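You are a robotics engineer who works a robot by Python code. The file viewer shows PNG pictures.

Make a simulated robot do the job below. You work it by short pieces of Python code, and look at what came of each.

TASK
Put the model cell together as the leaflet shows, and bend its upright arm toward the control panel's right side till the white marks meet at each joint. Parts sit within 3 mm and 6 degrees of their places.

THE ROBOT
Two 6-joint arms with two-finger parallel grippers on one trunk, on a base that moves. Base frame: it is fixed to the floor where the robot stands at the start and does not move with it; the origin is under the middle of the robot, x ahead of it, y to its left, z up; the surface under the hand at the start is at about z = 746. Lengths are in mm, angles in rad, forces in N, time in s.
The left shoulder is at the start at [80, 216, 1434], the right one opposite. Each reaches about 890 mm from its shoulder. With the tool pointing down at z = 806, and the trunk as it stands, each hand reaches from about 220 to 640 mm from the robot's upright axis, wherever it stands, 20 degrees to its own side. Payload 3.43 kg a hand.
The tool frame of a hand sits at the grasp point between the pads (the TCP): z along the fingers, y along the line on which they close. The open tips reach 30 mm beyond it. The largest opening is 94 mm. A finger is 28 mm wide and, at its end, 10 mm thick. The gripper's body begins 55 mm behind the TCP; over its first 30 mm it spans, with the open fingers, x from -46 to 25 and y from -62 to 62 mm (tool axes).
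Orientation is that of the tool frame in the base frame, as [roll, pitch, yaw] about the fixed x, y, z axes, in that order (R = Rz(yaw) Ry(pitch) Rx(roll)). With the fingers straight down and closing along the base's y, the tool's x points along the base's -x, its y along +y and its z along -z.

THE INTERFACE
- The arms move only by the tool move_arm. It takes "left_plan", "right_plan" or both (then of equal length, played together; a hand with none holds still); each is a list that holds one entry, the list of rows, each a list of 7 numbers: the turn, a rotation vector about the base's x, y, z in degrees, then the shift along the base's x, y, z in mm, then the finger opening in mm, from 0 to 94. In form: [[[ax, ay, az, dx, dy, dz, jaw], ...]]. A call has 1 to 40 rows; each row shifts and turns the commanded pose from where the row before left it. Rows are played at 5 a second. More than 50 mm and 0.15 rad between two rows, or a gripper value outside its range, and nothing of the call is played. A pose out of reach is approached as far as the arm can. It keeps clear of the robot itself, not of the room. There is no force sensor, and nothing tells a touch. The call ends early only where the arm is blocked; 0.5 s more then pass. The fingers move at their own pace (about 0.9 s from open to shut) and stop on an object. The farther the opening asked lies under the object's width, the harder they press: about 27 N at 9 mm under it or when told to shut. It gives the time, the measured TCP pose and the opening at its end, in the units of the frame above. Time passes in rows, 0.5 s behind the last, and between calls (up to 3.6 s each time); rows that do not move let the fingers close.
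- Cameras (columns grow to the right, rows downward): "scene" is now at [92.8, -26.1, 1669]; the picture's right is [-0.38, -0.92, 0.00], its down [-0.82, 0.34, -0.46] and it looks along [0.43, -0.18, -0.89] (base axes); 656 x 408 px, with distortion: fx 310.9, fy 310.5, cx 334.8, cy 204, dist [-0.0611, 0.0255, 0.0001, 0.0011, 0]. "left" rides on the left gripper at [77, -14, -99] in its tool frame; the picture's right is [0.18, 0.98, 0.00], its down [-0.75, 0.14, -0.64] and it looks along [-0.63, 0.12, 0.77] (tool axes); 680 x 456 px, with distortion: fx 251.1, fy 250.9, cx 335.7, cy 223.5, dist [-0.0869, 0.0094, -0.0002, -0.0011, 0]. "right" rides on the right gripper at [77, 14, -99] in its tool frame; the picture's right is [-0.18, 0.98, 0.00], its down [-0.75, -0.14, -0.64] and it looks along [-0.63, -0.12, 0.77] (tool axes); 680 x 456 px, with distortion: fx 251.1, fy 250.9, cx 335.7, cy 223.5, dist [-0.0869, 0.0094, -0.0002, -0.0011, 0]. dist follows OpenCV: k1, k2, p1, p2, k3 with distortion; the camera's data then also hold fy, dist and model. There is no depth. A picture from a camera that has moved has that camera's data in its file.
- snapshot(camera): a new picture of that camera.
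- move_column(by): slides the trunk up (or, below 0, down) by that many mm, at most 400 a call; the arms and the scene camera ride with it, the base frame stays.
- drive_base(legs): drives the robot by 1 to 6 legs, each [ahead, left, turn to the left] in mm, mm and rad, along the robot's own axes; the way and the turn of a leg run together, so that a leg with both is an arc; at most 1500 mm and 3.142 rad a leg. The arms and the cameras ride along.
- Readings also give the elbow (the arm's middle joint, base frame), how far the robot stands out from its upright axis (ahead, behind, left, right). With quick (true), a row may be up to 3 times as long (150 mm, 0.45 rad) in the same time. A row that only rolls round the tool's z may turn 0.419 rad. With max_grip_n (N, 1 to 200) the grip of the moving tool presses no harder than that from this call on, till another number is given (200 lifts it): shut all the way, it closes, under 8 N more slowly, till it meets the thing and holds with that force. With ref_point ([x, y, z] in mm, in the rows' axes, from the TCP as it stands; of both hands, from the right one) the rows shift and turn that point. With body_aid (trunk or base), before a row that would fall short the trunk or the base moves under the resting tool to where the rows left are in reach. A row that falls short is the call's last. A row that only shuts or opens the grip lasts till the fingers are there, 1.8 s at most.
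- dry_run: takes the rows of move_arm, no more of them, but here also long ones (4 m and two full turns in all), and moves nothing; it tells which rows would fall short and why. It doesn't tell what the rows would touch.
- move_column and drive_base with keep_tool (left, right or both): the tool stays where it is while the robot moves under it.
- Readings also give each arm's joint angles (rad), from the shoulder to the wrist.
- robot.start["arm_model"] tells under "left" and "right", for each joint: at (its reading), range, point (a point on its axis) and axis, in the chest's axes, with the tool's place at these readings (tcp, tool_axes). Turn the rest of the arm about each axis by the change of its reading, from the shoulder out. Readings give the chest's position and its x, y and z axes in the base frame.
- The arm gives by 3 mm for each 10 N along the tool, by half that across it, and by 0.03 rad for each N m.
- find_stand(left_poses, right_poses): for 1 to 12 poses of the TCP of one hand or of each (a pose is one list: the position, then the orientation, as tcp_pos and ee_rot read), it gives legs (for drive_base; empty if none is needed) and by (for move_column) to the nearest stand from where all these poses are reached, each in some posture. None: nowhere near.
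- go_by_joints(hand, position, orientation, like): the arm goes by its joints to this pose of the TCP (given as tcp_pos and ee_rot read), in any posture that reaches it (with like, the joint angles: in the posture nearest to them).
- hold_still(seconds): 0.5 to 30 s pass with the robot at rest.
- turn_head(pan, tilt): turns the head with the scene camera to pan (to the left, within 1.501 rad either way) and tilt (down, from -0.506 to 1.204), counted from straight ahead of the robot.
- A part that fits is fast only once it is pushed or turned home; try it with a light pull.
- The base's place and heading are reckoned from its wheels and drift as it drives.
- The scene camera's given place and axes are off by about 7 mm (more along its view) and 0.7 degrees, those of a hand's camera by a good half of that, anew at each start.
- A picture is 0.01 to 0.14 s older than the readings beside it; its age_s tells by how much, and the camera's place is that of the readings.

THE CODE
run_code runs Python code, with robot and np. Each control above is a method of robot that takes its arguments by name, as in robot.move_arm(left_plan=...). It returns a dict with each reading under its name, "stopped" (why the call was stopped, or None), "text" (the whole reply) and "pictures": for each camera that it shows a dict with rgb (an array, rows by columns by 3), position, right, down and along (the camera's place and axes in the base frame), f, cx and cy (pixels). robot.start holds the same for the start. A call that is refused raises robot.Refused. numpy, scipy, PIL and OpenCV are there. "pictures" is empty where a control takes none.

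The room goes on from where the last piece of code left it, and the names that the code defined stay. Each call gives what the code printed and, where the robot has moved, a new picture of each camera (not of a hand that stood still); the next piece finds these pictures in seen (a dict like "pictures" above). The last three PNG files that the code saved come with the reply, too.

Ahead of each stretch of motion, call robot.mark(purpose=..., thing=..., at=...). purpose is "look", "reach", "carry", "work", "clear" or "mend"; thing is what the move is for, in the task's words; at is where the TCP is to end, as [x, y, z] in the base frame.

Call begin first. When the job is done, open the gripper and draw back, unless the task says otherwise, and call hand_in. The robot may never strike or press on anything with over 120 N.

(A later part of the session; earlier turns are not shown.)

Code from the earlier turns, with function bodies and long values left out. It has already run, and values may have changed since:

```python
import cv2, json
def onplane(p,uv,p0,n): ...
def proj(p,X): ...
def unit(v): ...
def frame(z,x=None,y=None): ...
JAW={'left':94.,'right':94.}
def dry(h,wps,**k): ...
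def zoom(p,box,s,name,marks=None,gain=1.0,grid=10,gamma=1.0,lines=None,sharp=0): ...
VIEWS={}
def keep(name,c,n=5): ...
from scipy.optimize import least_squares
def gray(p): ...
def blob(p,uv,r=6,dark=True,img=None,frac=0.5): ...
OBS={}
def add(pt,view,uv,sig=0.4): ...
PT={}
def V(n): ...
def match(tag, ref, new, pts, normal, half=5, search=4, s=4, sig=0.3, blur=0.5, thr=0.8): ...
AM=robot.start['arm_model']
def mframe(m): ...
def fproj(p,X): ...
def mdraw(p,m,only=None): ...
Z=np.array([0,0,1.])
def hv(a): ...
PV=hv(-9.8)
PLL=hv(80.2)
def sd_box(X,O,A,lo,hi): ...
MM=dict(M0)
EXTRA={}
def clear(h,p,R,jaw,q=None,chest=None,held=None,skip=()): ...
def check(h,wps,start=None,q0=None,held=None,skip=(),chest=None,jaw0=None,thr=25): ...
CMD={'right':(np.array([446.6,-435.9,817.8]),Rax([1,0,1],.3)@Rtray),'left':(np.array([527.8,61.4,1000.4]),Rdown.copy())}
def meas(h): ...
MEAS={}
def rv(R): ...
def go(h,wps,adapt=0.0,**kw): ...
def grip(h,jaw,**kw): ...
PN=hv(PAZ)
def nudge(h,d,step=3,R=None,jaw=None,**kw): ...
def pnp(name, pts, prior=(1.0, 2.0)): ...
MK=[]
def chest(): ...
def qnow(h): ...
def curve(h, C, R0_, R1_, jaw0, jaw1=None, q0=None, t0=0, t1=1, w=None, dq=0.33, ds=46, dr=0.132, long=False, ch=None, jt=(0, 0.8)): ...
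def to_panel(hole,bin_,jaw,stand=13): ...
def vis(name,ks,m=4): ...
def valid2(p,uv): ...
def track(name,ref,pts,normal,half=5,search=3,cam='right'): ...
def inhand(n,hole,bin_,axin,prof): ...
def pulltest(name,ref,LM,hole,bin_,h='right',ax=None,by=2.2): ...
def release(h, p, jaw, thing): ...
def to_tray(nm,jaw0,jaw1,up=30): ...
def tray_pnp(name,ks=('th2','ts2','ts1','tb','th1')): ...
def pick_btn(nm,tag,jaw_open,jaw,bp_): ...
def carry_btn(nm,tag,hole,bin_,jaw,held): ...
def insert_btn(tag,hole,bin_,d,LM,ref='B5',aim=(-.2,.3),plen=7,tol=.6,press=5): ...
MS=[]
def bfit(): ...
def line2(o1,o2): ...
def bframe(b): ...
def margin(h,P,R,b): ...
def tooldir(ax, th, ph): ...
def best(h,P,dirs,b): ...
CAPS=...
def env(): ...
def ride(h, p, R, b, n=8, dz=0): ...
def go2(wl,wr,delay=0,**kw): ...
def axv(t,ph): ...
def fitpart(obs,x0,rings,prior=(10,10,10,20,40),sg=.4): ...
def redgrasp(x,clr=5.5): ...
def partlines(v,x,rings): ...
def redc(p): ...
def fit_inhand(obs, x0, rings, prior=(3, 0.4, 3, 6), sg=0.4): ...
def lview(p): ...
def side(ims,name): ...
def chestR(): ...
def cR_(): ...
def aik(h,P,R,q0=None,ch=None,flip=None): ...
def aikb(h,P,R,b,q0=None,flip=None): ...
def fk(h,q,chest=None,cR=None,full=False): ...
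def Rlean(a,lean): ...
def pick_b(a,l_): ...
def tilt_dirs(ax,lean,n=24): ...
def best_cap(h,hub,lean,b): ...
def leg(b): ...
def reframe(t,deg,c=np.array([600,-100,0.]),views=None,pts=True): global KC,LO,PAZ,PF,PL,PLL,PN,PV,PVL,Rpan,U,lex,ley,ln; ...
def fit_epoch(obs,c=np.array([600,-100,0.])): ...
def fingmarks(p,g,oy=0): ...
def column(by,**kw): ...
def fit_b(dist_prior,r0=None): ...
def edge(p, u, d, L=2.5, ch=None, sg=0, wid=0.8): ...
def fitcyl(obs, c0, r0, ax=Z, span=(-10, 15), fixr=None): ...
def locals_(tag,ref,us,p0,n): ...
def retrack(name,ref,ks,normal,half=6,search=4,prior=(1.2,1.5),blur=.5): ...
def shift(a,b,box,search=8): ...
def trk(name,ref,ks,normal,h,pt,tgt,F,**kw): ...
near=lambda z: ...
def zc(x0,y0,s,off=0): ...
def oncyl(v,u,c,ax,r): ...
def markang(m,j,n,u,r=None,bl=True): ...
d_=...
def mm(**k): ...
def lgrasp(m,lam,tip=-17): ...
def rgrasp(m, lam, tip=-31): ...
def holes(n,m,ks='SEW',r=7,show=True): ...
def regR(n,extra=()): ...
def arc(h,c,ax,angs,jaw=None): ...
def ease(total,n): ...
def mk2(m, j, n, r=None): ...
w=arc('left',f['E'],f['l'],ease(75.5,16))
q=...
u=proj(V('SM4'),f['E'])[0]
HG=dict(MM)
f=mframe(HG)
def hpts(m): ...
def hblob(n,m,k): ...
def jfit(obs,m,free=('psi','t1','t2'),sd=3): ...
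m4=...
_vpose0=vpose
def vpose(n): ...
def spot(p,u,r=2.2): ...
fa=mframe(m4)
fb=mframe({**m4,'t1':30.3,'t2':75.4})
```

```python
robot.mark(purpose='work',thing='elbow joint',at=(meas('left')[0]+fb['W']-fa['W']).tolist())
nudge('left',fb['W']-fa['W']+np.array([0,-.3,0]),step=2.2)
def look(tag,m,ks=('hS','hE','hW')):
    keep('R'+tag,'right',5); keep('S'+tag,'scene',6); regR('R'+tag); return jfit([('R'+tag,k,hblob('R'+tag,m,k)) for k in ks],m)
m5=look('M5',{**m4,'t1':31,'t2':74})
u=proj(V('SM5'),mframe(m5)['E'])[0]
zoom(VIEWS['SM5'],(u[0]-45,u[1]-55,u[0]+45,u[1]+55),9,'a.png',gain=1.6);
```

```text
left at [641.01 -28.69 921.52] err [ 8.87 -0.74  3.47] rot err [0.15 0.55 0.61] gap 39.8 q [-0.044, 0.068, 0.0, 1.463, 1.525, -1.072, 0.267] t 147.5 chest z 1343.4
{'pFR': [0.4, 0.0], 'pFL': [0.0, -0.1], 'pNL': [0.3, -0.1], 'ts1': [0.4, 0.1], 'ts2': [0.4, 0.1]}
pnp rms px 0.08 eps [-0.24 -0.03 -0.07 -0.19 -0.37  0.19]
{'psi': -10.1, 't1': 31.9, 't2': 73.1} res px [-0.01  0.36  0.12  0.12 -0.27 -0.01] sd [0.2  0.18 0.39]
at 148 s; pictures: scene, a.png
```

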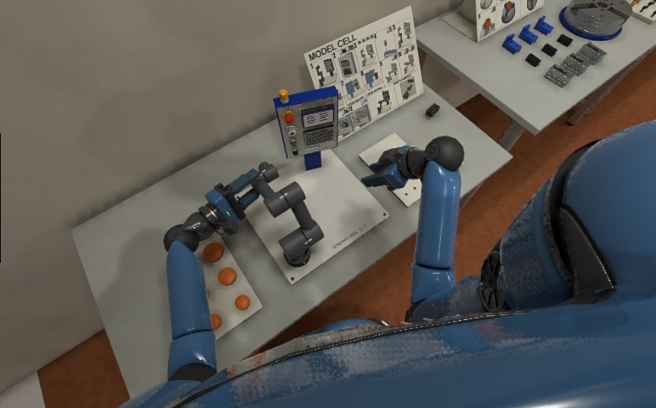

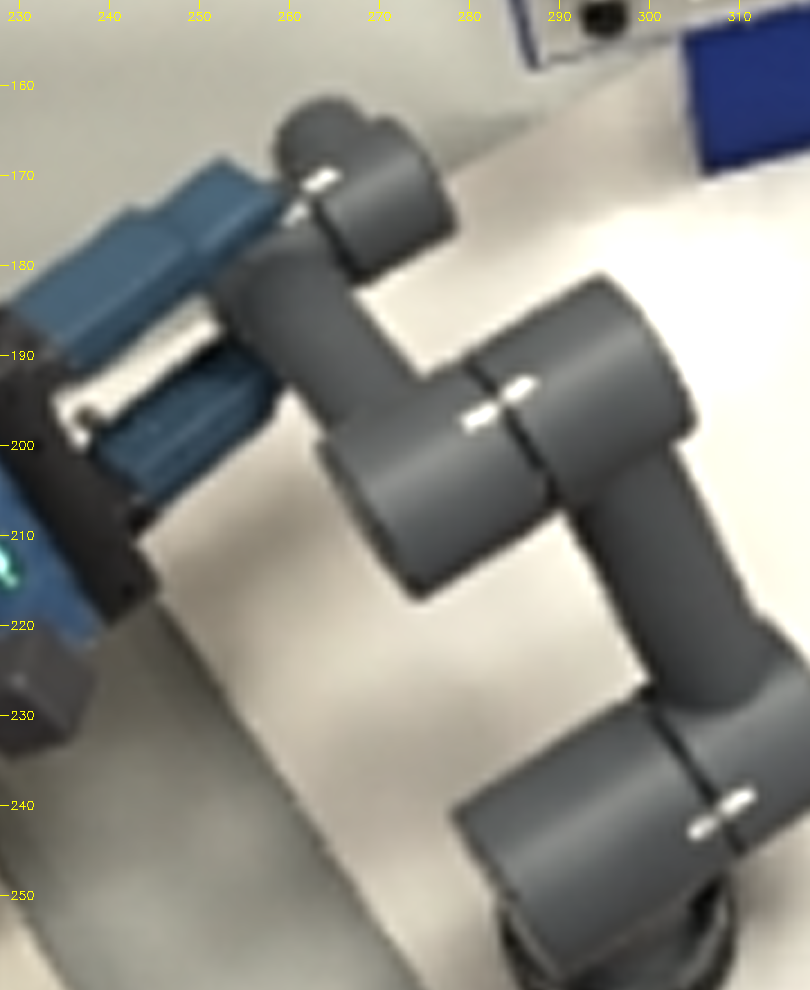

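```python
pt=meas('left')[0]; f=mframe(m5)
fa=mframe({**m5,'t1':30.3}); tgt=pt+fa['W']-f['W']-fa['d2']*4
robot.mark(purpose='work',thing='shoulder joint',at=(pt+fa['W']-f['W']).tolist())
go('left',[(tgt,None,None,3.5)])
m6=look('M6',{**m5,'t1':30.8})
```

```text
left at [639.11 -27.83 926.4 ] err [ 4.16 -0.22 -0.69] rot err [-0.04 -0.59  0.66] gap 39.8 q [-0.044, 0.059, 0.0, 1.482, 1.522, -1.07, 0.258] t 148.6 chest z 1344.0
{'pFR': [0.6, -0.4], 'pFL': [0.1, -0.7], 'pNL': [-0.3, -0.9], 'ts1': [1.0, -0.4], 'ts2': [1.1, -0.4]}
pnp rms px 0.07 eps [-0.35  0.86 -0.67 -0.5  -0.72  0.88]
{'psi': -10.2, 't1': 29.9, 't2': 73.4} res px [-0.1   0.39  0.13  0.17 -0.4   0.02] sd [0.2  0.18 0.38]
at 149 s; pictures: scene, left
```

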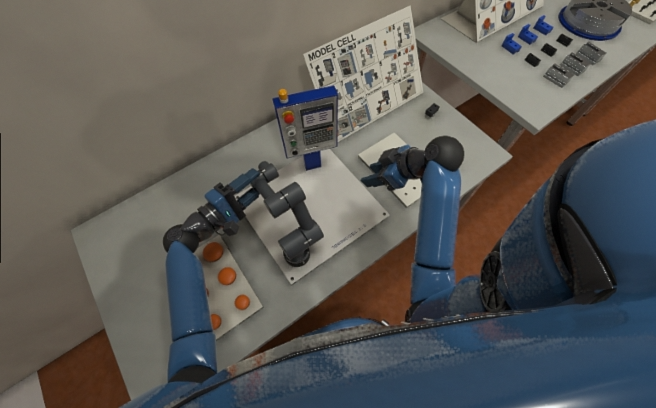

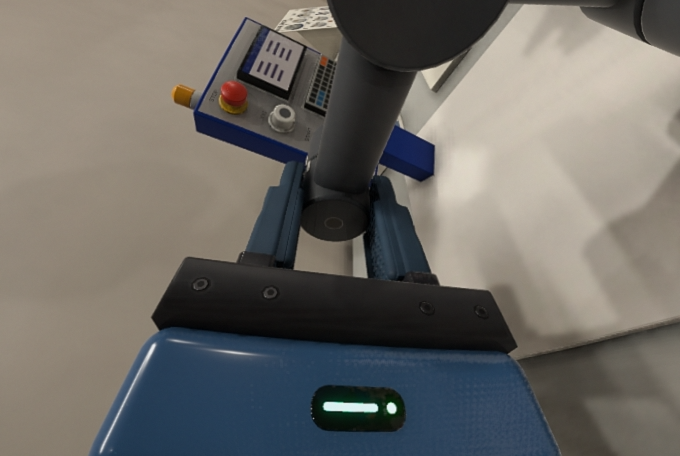

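```python
pt=meas('left')[0]; f=mframe(m6); fa=mframe({**m6,'t2':75.4})
robot.mark(purpose='work',thing='elbow joint',at=(pt+fa['W']-f['W']).tolist())
go('left',[(pt+fa['W']-f['W']-f['v']*6-Z*3.6,None,None,3.5)])
pt=meas('left')[0]
go('left',[(pt+f['v']*.6+Z*.2,None,None,8)])
m7=look('M7',{**m6,'t2':75})
u=proj(V('SM7'),mframe(m7)['E'])[0]
zoom(VIEWS['SM7'],(u[0]-45,u[1]-55,u[0]+45,u[1]+55),9,'a.png',gain=1.6);
```

```text
left at [637.89 -28.05 923.19] err [ 5.59 -1.44  3.95] rot err [0.2  0.81 0.54] gap 39.8 q [-0.044, 0.059, 0.0, 1.477, 1.52, -1.072, 0.279] t 149.6 chest z 1344.1
left at [637.83 -27.91 924.65] err [-0.65  0.24  1.25] rot err [0.11 0.75 0.48] gap 39.8 q [-0.042, 0.066, 0.0, 1.468, 1.524, -1.075, 0.276] t 150.2 chest z 1344.8
{'pFR': [0.3, 0.3], 'pFL': [-0.2, 0.1], 'pNL': [0.1, 0.3], 'ts1': [0.4, 0.7], 'ts2': [0.4, 0.7]}
pnp rms px 0.10 eps [-0.17 -0.38 -0.25  0.   -0.47  0.71]
{'psi': -10.1, 't1': 30.1, 't2': 74.8} res px [ 0.02  0.36  0.12  0.   -0.22  0.  ] sd [0.2  0.18 0.39]
at 150 s; pictures: scene, a.png
```

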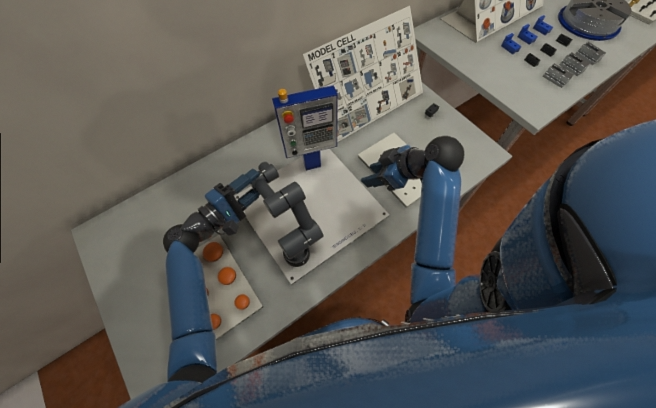

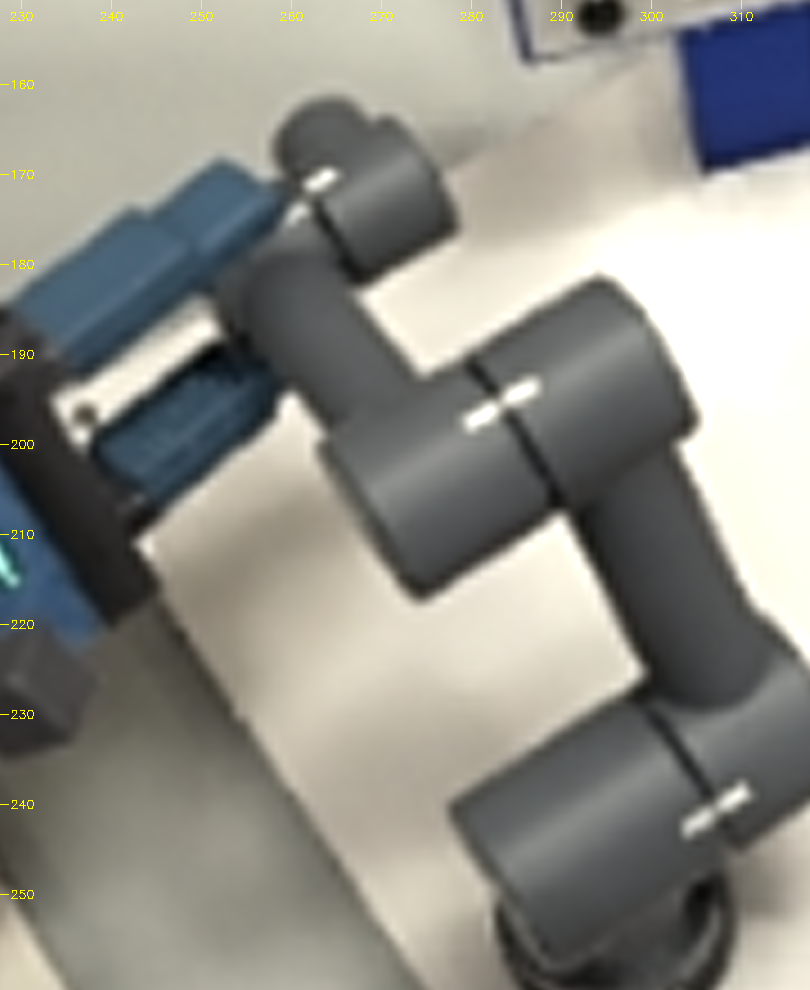

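```python
for k in('bx','by','z1','L1','L2','psi','t1','t2'): MM[k]=m7[k]
MM.update(t3=0,rW=20.3)
pgR,RgR=rgrasp(MM,24,tip=-39); preR=pgR-RgR[:,2]*50
p0,R0_=CMD['right']
wR=curve('right',[p0,p0+np.array([50,10,0.]),preR-RgR[:,2]*50,preR],R0_,RgR,JAW['right'],58,t1=.85,jt=(0,.05))+[(pgR-RgR[:,2]*12,RgR,58,22),(pgR,RgR,58,12)]
check('right',wR,thr=40); print(pgR)
r=dry('right',wR,start=CMD['right'])
```

```text
curve 14 rows, bow [ 0.01 -0.03  0.01] pen 0.00
17 rows; max dq/row 0.10; limit margin 0.14; q end [ 0.11  0.29 -0.    1.2   1.47 -1.51  0.16] 
  near: [((8.7, 15), ('finger', 'wB')), ((14.4, 16), ('finger', 'wA')), ((14.6, 16), ('finger', 'ha')), ((24.4, 16), ('body', 'btn')), ((24.4, 16), ('finger', 'fo')), ((33.4, 16), ('finger', 'fpeg')), ((37.7, 16), ('body', 'keys')), ((38.6, 16), ('cam', 'eA'))]
[ 619.84 -104.65  923.88]
every row is in reach
at 150 s; pictures: scene
```

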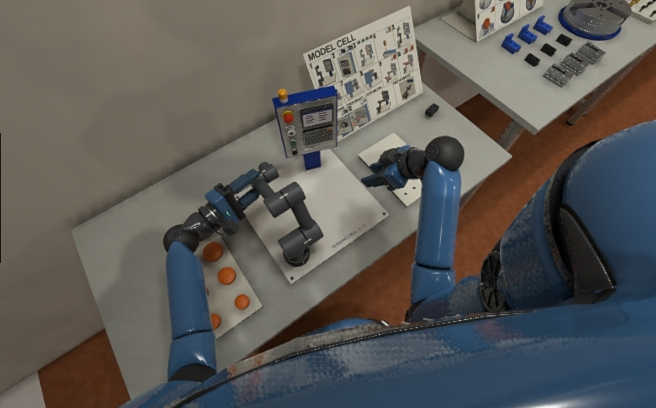

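```python
robot.mark(purpose='reach',thing='wrist joint',at=pgR.tolist())
go('right',wR)
keep('RW1','right',5); keep('SW1','scene',6)
u=proj(V('SW1'),mframe(MM)['W'])[0]
side([zoom(VIEWS['RW1'],(250,90,450,280),4,None,gain=2,grid=20,lines=mdraw(V('RW1'),MM,only=('wB','wA','ha'))),zoom(VIEWS['SW1'],(u[0]-20,u[1]-25,u[0]+35,u[1]+30),10,None,gain=1.6)],'a.png')
```

```text
right at [ 619.22 -102.72  922.26] err [-0.61  1.94 -1.63] rot err [-0.27 -0.07  0.11] gap 57.5 q [0.103, 0.283, 0.0, 1.213, 1.468, -1.513, 0.166] t 154.0 chest z 1343.4
at 154 s; pictures: scene, right, a.png
```

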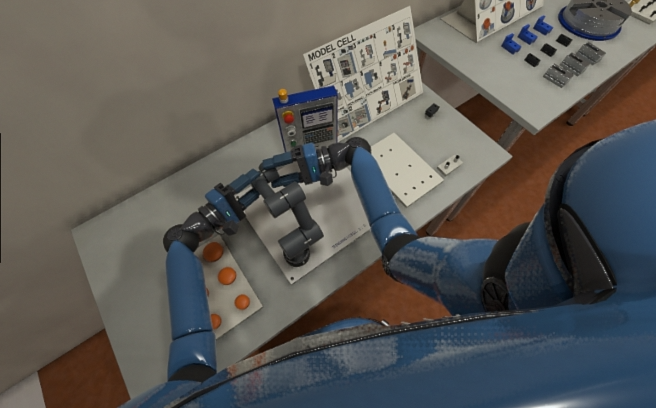

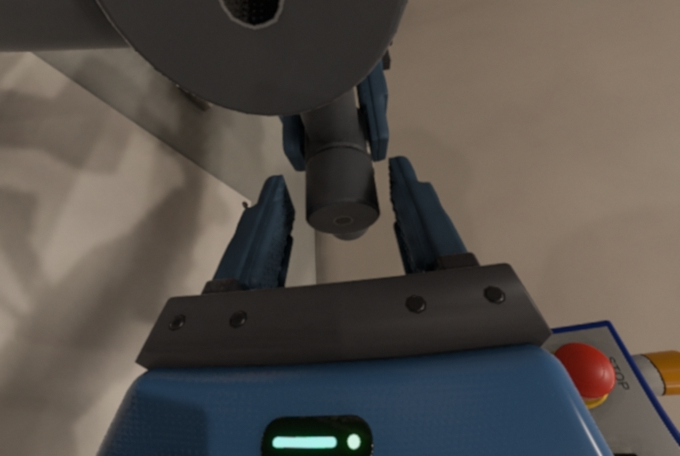

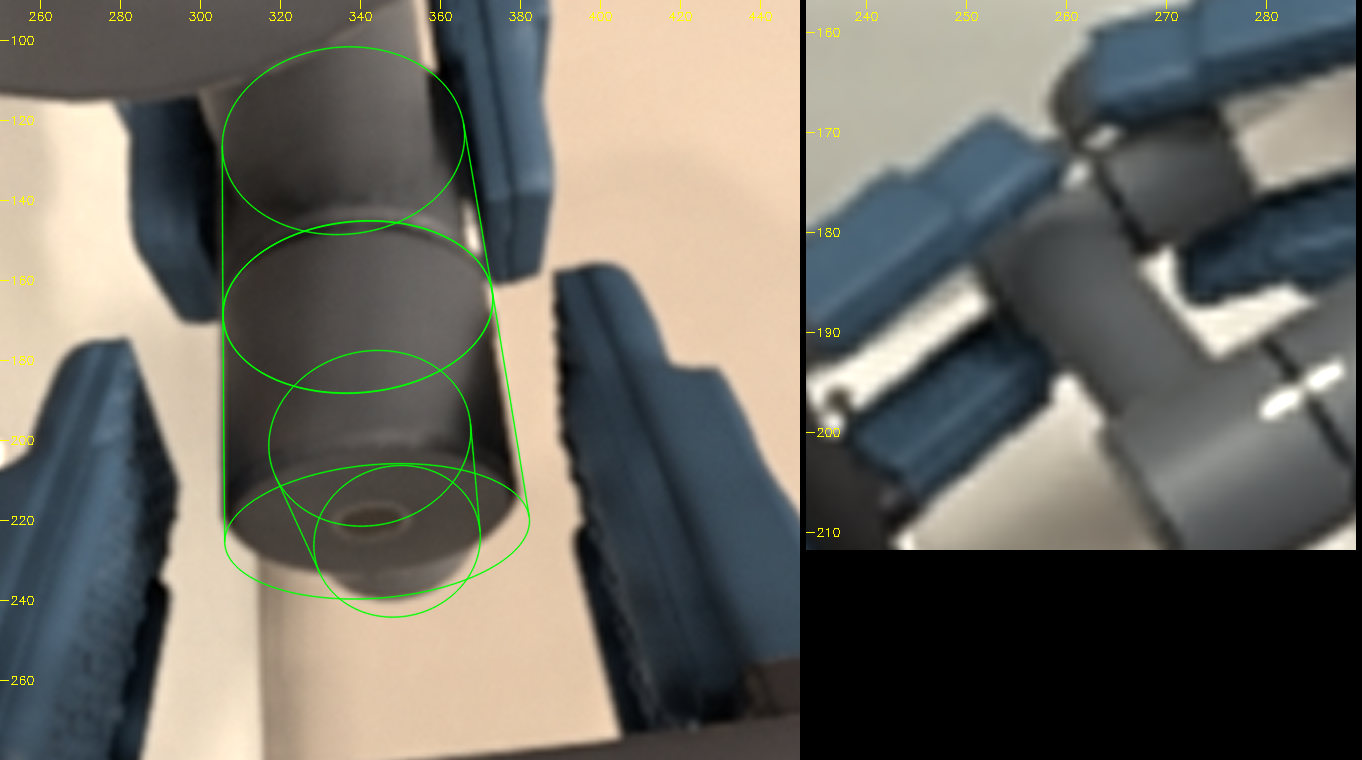

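```python
nudge('right',Z*1.2)
grip('right',20)
keep('RW2','right',4); Rw0=meas('right')[1]
f=mframe(MM); pt=meas('right')[0]; cW=f['W']+(CMD['right'][0]-pt)*np.array([1,1,0])
robot.mark(purpose='work',thing='wrist joint',at=pgR.tolist())
go('right',arc('right',cW,f['l'],ease(-15.5,6)))
keep('RW3','right',5); keep('SW3','scene',6); print('hand turned',rv(meas('right')[1]@Rw0.T)@f['l'])
u=proj(V('SW3'),mframe(MM)['W'])[0]
side([zoom(VIEWS['RW2'],(295,130,395,255),5,None,gain=2.2,grid=20),zoom(VIEWS['RW3'],(295,130,395,255),5,None,gain=2.2,grid=20),zoom(VIEWS['SW3'],(u[0]-15,u[1]-25,u[0]+25,u[1]+20),12,None,gain=1.6)],'a.png')
```

```text
right at [ 619.33 -103.88  923.78] err [-0.5   0.77 -1.3 ] rot err [-0.29 -0.12  0.08] gap 57.5 q [0.105, 0.283, 0.0, 1.216, 1.468, -1.513, 0.169] t 154.5 chest z 1343.4
gap 39.2 t 155.3 None
right at [ 619.74 -103.07  921.97] err [0.63 1.45 0.1 ] rot err [0.1  0.36 0.07] gap 39.2 q [0.106, 0.293, 0.0, 1.122, 1.583, -1.51, -0.159] t 156.8 chest z 1343.5
hand turned -15.338006524527716
at 157 s; pictures: scene, right, a.png
```

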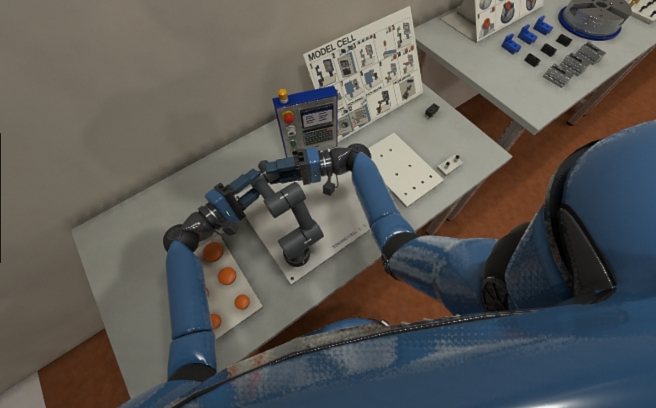

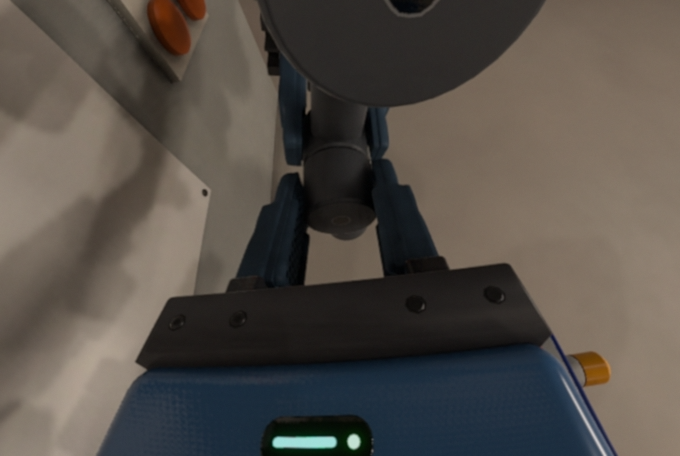

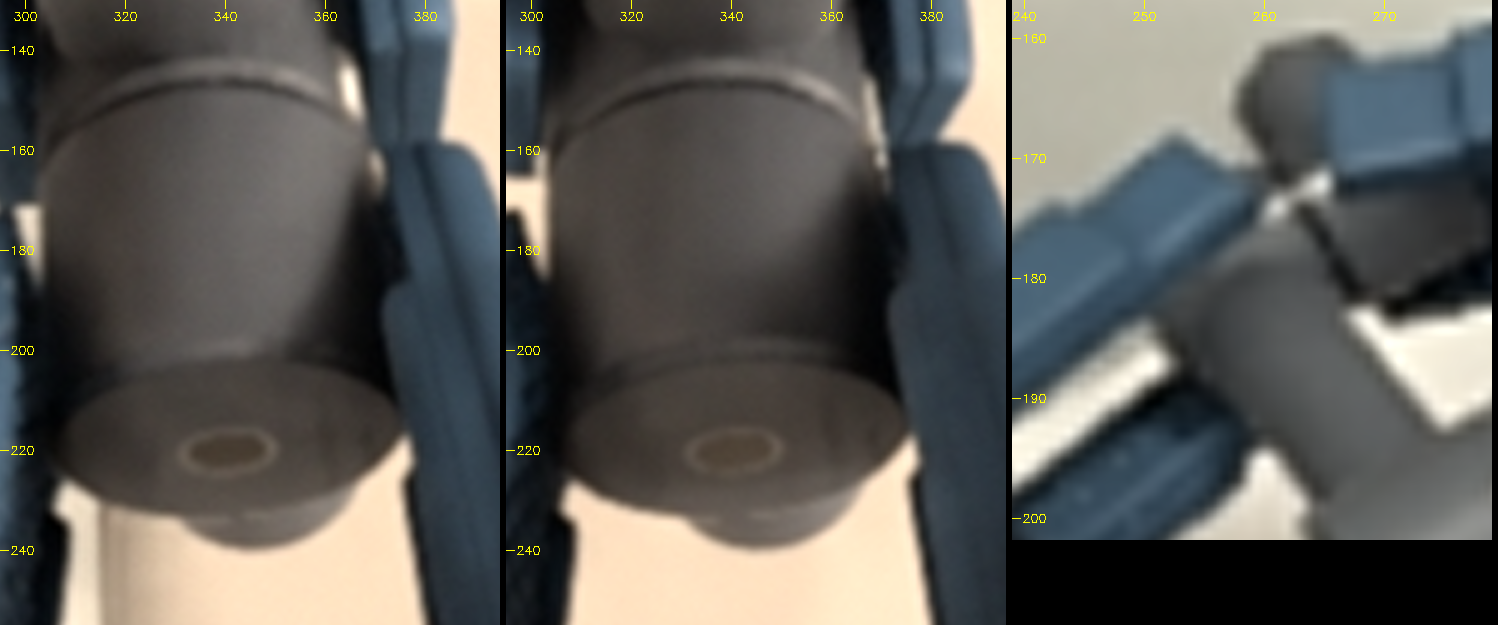

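```python
MM.update(t3=-15.3,f0=-60)
PSI0=MM['psi']; MF=mm(psi=PSI0-45)
def hubs(m):
    f=mframe(m); l=f['l']
    return dict(sL=(f['S']+l*m['a1'],-l),eL=(f['E']+l*m['d1'],-l),wL=(f['W']+l*m['e1'],-l),sR=(f['S']+l*m['b0'],l),eR=(f['E']+l*m['c0'],l),wR=(f['W']+l*m['f0'],l))
HUB=hubs(MF)
def capR(ax,up,lam):
    # cap axis ax (peg direction); the camera sits toward `up`; lam>0 leans the hand toward the camera's side
    up=unit(up-ax*(up@ax)); c,s=np.cos(np.radians(lam)),np.sin(np.radians(lam)); return frame(ax*c-up*s,x=up*c+ax*s)
def qm(h,P,R,ch=None,q0=None):
    rg=np.array(AM[h]['range']); q=aik(h,P,R,qnow(h)*[1,1,1,1,0,1,0] if q0 is None else q0,ch); m=np.minimum(q-rg[:,0],rg[:,1]-q); m[:,3]=np.minimum(m[:,3],q[:,3]-.2); m[:,2]=9; return m.min(),q[0]
fF=mframe(MF)
for zc_ in(1344,1290):
  ch=np.r_[chest()[:2],zc_]
  for k in('sL','eL','wL'):
    c,ax=HUB[k]; print(zc_,k)
    for lam in(-35,-25,0,25,35):
        o=[]
        for a in range(0,360,30):
            R=capR(ax,Z*np.cos(np.radians(a))-fF['v']*np.sin(np.radians(a)),lam); o.append(min(qm('left',c-ax*d-R[:,2]*28,R,ch)[0] for d in(4,40)))
        print('   ',lam,np.round(o,2))
```

```text
1344 sL
    -35 [-0.81 -0.96 -0.92 -0.69 -0.34 -0.1   0.04  0.24  0.16  0.2   0.19 -0.5 ]
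    -25 [-0.66 -0.77 -0.74 -0.57 -0.31 -0.06  0.03  0.16  0.09  0.23  0.12 -0.43]
    0 [-0.23 -0.23 -0.23 -0.23 -0.23 -0.23 -0.23 -0.23 -0.23 -0.23 -0.23 -0.23]
    25 [ 0.03  0.16  0.25  0.25  0.12 -0.43 -0.66 -0.77 -0.74 -0.57 -0.31 -0.06]
    35 [ 0.04  0.24  0.4   0.39  0.19 -0.5  -0.81 -0.96 -0.92 -0.69 -0.34 -0.1 ]
1344 eL
    -35 [-0.47 -0.67 -0.7  -0.55 -0.25 -0.19 -0.03  0.19  0.43 -0.14  0.41  0.09]
    -25 [-0.35 -0.5  -0.52 -0.4  -0.16 -0.14 -0.01  0.15  0.3  -0.12  0.28  0.07]
    0 [-0.01 -0.01 -0.01 -0.01 -0.01 -0.01 -0.01 -0.01 -0.01 -0.01 -0.01 -0.01]
    25 [-0.01  0.15  0.3   0.35  0.28  0.07 -0.35 -0.5  -0.52 -0.4  -0.16 -0.14]
    35 [-0.03  0.19  0.43  0.53  0.41  0.09 -0.47 -0.67 -0.7  -0.55 -0.25 -0.19]
1344 wL
    -35 [-1.04 -1.3  -1.36 -1.2  -0.87 -0.46  0.21  0.38  0.36  0.04 -0.24 -0.65]
    -25 [-0.91 -1.1  -1.15 -1.03 -0.79 -0.48  0.09  0.33  0.21  0.13 -0.32 -0.63]
    0 [-0.55 -0.55 -0.55 -0.55 -0.55 -0.55 -0.55 -0.55 -0.55 -0.55 -0.55 -0.55]
    25 [ 0.09  0.33  0.44  0.45 -0.32 -0.63 -0.91 -1.1  -1.15 -1.03 -0.79 -0.48]
    35 [ 0.21  0.38  0.58  0.63 -0.24 -0.65 -1.04 -1.3  -1.36 -1.2  -0.87 -0.46]
1290 sL
    -35 [-0.52 -0.68 -0.66 -0.47 -0.26 -0.22 -0.06  0.16  0.33  0.02  0.25 -0.23]
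    -25 [-0.39 -0.51 -0.49 -0.35 -0.23 -0.18 -0.05  0.09  0.21  0.03  0.14 -0.05]
    0 [-0.09 -0.09 -0.09 -0.09 -0.09 -0.09 -0.09 -0.09 -0.09 -0.09 -0.09 -0.09]
    25 [-0.05  0.09  0.21  0.24  0.14 -0.05 -0.39 -0.51 -0.49 -0.35 -0.23 -0.18]
    35 [-0.06  0.16  0.35  0.39  0.25 -0.23 -0.52 -0.68 -0.66 -0.47 -0.26 -0.22]
1290 eL
    -35 [-0.24 -0.45 -0.5  -0.39 -0.34 -0.27 -0.11  0.12  0.38  0.03  0.37  0.21]
    -25 [-0.1  -0.29 -0.33 -0.28 -0.28 -0.2  -0.07  0.1   0.26  0.    0.31  0.14]
    0 [-0.03 -0.03 -0.03 -0.03 -0.03 -0.03 -0.03 -0.03 -0.03 -0.14 -0.03 -0.03]
    25 [-0.07  0.1   0.26  0.35  0.31  0.14 -0.1  -0.29 -0.33 -0.28 -0.28 -0.2 ]
    35 [-0.11  0.12  0.38  0.53  0.47  0.21 -0.24 -0.45 -0.5  -0.39 -0.34 -0.27]
1290 wL
    -35 [-0.8  -1.06 -1.14 -1.02 -0.72 -0.33  0.1   0.3   0.52 -0.13  0.49 -0.42]
    -25 [-0.68 -0.88 -0.94 -0.85 -0.63 -0.34  0.13  0.26  0.4  -0.09  0.34 -0.4 ]
    0 [-0.37 -0.37 -0.37 -0.37 -0.37 -0.37 -0.37 -0.37 -0.37 -0.37 -0.37 -0.37]
    25 [ 0.13  0.26  0.4   0.45  0.34 -0.4  -0.68 -0.88 -0.94 -0.85 -0.63 -0.34]
    35 [ 0.1   0.3   0.53  0.64  0.49 -0.42 -0.8  -1.06 -1.14 -1.02 -0.72 -0.33]
at 157 s; pictures: none, as the robot has not moved
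```

```python
side([zoom(VIEWS['RN1'],(570,0,680,92),6,None,gain=1.3),zoom(VIEWS['RW3'],(135,0,215,70),8,None,gain=1.8)],'a.png')
zoom(VIEWS['SN3'],(195,240,280,350),9,'b.png',gain=1.2,marks=proj(V('SN3'),[CAPS[k]+Z*6 for k in CAPS])); print(CAPS)
```

```text
{'w1': array([488.53, 176.92, 753.6 ]), 'w2': array([503.09, 259.65, 753.6 ]), 'e1': array([572.25, 162.19, 753.6 ]), 'e2': array([586.8 , 244.92, 753.6 ]), 's1': array([655.96, 147.46, 753.6 ]), 's2': array([670.52, 230.19, 753.6 ])}
at 157 s; pictures: a.png, b.png
```

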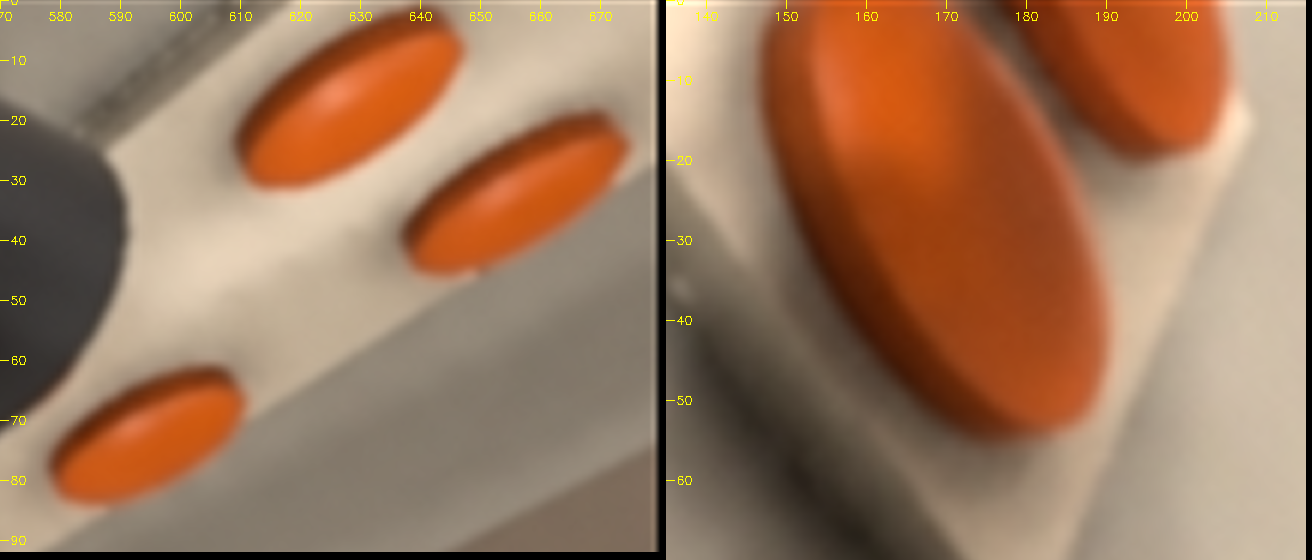

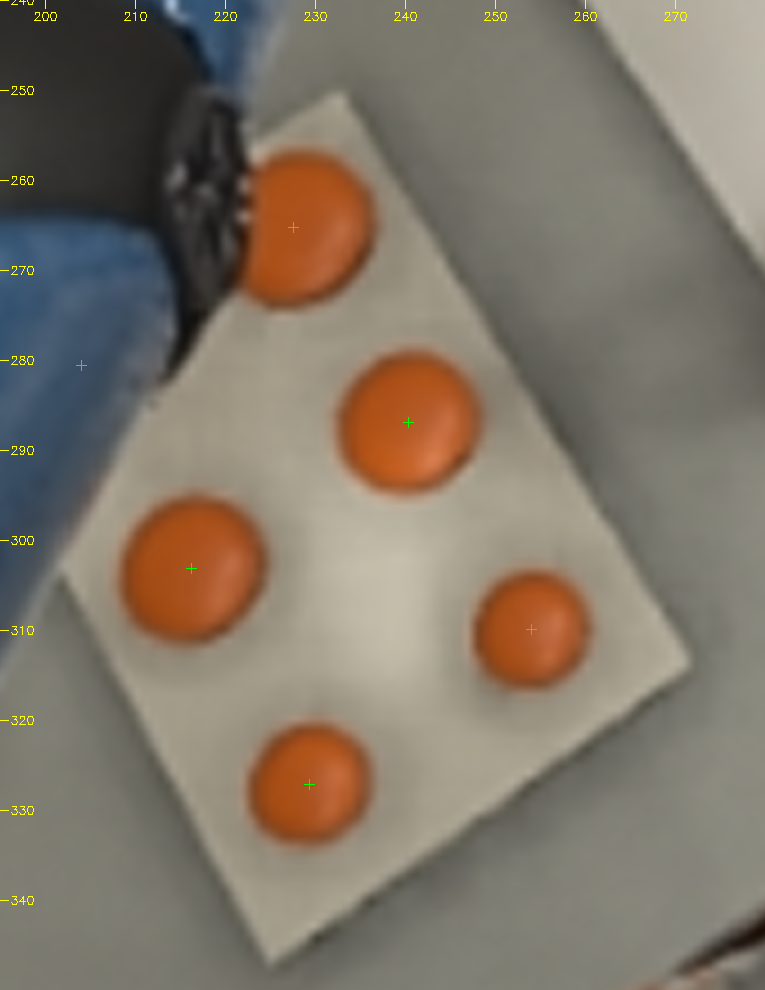

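```python
LAMC=dict(left=25,right=15); AZP=dict(left=-50,right=8); RCAP=dict(s=29,e=25,w=20)
def capin(h):
    lam=np.radians(LAMC[h]); dn=np.array([np.sin(lam),0,np.cos(lam)]); fw=np.array([-np.cos(lam),0,np.sin(lam)])
    return np.array([14,.9 if h=='right' else .2,30])+fw*(2.2 if h=='left' else 3.5)+dn*.8,dn
def pickpose(h,k):
    R=Rlean(AZP[h],LAMC[h]); return CAPS[k]-R@capin(h)[0],R
EXTRA['tray']=lambda X:sd_box(X,CAPS['w1']*[1,1,0],[PV,PLL,Z],(-42,-42,740),(212,126,762))
ppL,RpL=pickpose('left','s2'); waitL=ppL+np.array([-5,85,105.])
p0,R0_=CMD['left']; p1=p0-R0_[:,2]*45
wL=[(p0,R0_,72,30),(p0-R0_[:,2]*15,R0_,72,30),(p1,R0_,72,30)]+curve('left',[p1,p1-R0_[:,2]*120,waitL+np.array([0,-60,30.]),waitL],R0_,RpL,72)
check('left',wL,jaw0=72,thr=40)
cB=np.array([MM['bx'],MM['by'],0.]); wR=arc('right',cB,Z,ease(-44.5,13)); q=qnow('right')
for i in(0,4,8,12):
    MM['psi']=PSI0+ease(-44.5,13)[i]; q=aik('right',wR[i][0],wR[i][1],q)[0]; c=clear('right',wR[i][0],wR[i][1],40,q,chest()); f=mframe(MM)
    E_=env(); print(q,sorted((round(v),k) for k,v in c.items() if k[1] not in('wA','wB','fo','ha','fpeg'))[:2],'flange to panel',min(E_[k](np.array([f['F']+f['d3']*8,f['W']+f['l']*MM['f0']])).min() for k in('btn','keys','panel')))
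MM['psi']=PSI0; print(len(wL),len(wR))
```

```text
curve 14 rows, bow [-0.03 -0.05  0.01] pen 0.00
17 rows; max dq/row 0.11; limit margin 0.16; q end [ 0.54 -0.08  0.    2.08  0.37 -1.74 -0.88] 
  near: [((15.0, 1), ('finger', 'wA')), ((16.7, 0), ('finger', 'wB')), ((20.7, 0), ('finger', 'fo')), ((29.7, 0), ('finger', 'ha'))]
[ 0.12  0.27 -0.    1.15  1.59 -1.49 -0.16] [(32, ('body', 'btn')), (39, ('body', 'eA'))] flange to panel 76.86714051030802
[ 0.19  0.11 -0.    1.37  1.6  -1.33 -0.11] [(39, ('body', 'eA')), (39, ('cam', 'eA'))] flange to panel 34.72289489534391
[ 0.27 -0.12 -0.    1.62  1.61 -1.09 -0.09] [(39, ('body', 'eA')), (39, ('cam', 'eA'))] flange to panel 48.11545419464088
[ 0.29 -0.25 -0.    1.74  1.64 -0.92 -0.12] [(39, ('body', 'eA')), (39, ('cam', 'eA'))] flange to panel 79.12183654601492
17 13
at 157 s; pictures: none, as the robot has not moved
```

```python
robot.mark(purpose='work',thing='base joint',at=wR[-1][0].tolist())
go2(wL,wR,delay=-4)
MM['psi']=PSI0-44
keep('RB1','right',5); keep('LC0','left',5); keep('SB2','scene',8)
u=proj(V('SB2'),[MM['bx'],MM['by'],780])[0]
side([zoom(VIEWS['SB2'],(u[0]-25,u[1]-95,u[0]+55,u[1]+22),9,None,gain=1.7),zoom(VIEWS['RB1'],(295,130,395,255),5,None,gain=2.2,grid=20)],'a.png')
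```

```text
left at [662.21 317.27 893.96] err [-1.75  0.53  1.46] rot err [-0.11 -0.18  0.08] gap 71.7 q [0.543, -0.08, 0.0, 2.086, 0.367, -1.74, -0.876]
right at [ 517.68 -173.55  921.58] err [ 2.54  1.28 -0.28] rot err [-0.1   0.1  -0.24] gap 39.2 q [0.279, -0.25, 0.0, 1.742, 1.637, -0.904, -0.112]
t 161.1 None [136.0, 183.0, 1344.3]
at 161 s; pictures: scene, right, left, a.png
```

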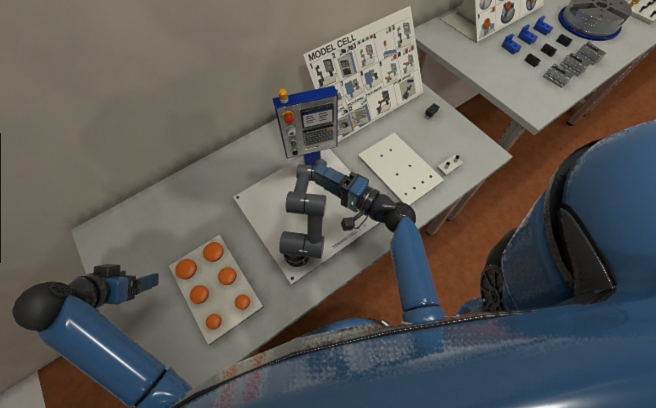

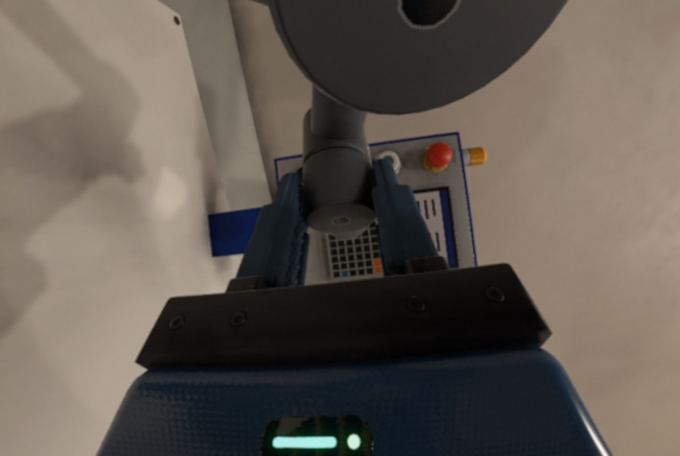

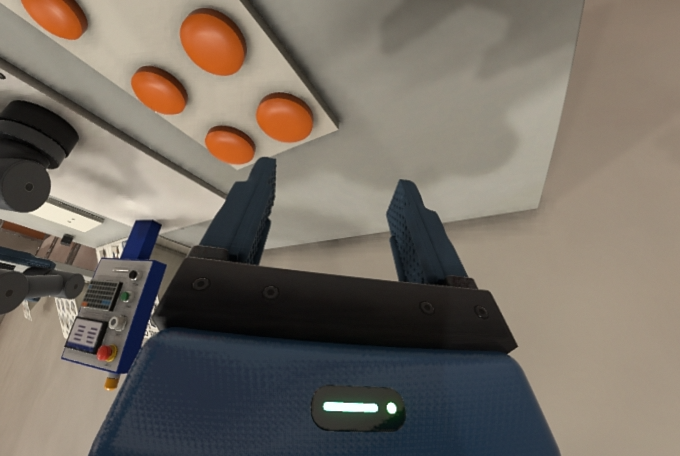

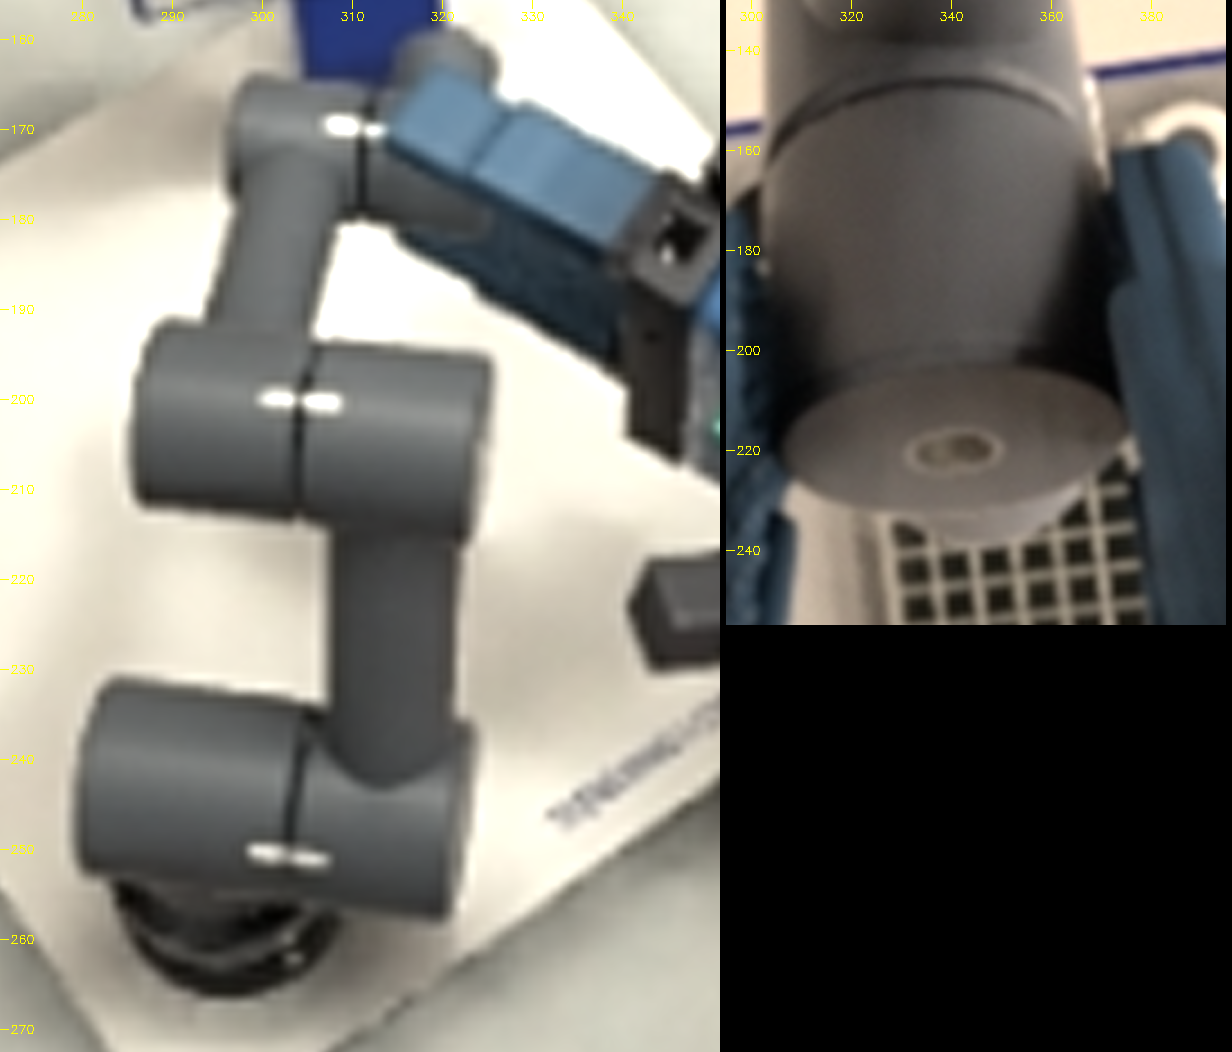

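```python
keep('SB2','scene',16)
d_={k:blob(VIEWS['SB2'],proj(V('SB2'),PT[k])[0],3.5) for k in('pFL','pNL','pNR','th1','th2','ts1','ts2','tb','tg','tw')}; pnp('SB2',d_)
v=V('SB2'); cB=np.array([MM['bx'],MM['by'],0.])
ln_=[fproj(v,np.array([cB+hv(a)*34.7+Z*z for z in(768,795)])) for a in(160,171,182)]
side([zoom(VIEWS['SB2'],(293,252,313,270),30,None,gain=2.5,grid=2,sharp=1),zoom(VIEWS['SB2'],(293,252,313,270),30,None,gain=2.5,grid=2,lines=ln_)],'a.png')
dR={'pFL':blob(VIEWS['RB1'],(177,20),7)}; match('','RN1','RB1',[k for k in ('mk25','mk55','mk75','mk53','mk73','mk93','mk23')if 'RN1' in OBS[k]],PN,half=6,search=3,thr=.6)
print(proj(V('RB1'),PT['pFL']),dR)
print('hole W',onplane(V('RB1'),(340.5,219.7),hpts(MM)['hW'],mframe(MM)['l']),hpts(MM)['hW'])
```

```text
pnp rms px 0.35 eps [-0.04  0.    0.24  0.12  0.02 -0.3 ]
no mk55 0.5495872
no mk75 0.27223974
no mk53 0.32791993
no mk73 0.13546582
no mk93 0.22081697
[[177.26  21.95]] {'pFL': array([176.28,  20.2 ])}
hole W [ 527.58 -178.83  921.76] [ 529.09 -180.91  920.75]
at 161 s; pictures: a.png
```

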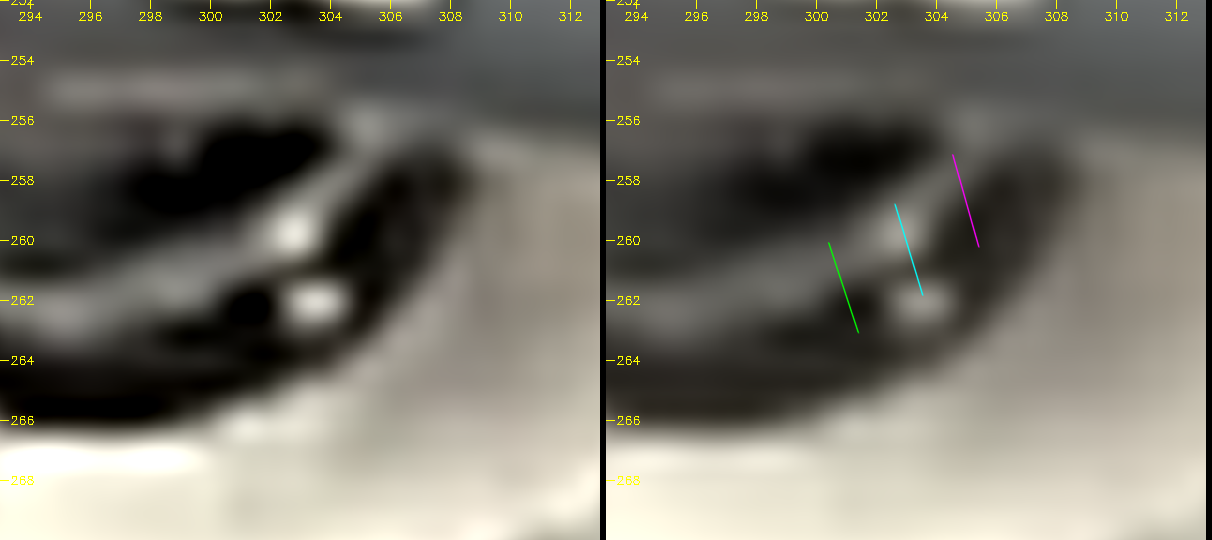

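```python
pt,Rt=meas('right'); p1=pt-Rt[:,2]*70+Z*10
robot.mark(purpose='clear',thing="model's arm",at=p1.tolist())
release('right',pt+np.array([0,0,.2]),72,'wrist')
go('right',[(pt-Rt[:,2]*25,None,72,25),(p1,None,72,25)])
keep('RB2','right',6); keep('SB3','scene',8)
zoom(VIEWS['RB2'],(100,0,520,290),3,'a.png',gain=1.8,grid=20,lines=mdraw(V('RB2'),MM,only=('sB','eA','wB')),marks=proj(V('RB2'),[PT[k] for k in['pFL','pFR','pNL']+MK+MS]));
```

```text
released 72.6
right at [ 459.8  -182.73  927.36] err [10.79  4.41 -4.06] rot err [0.01 0.19 0.27] gap 72.6 q [0.48, -0.34, 0.0, 1.831, 1.613, -1.112, -0.099] t 163.2 chest z 1344.4
at 163 s; pictures: scene, right, a.png
```

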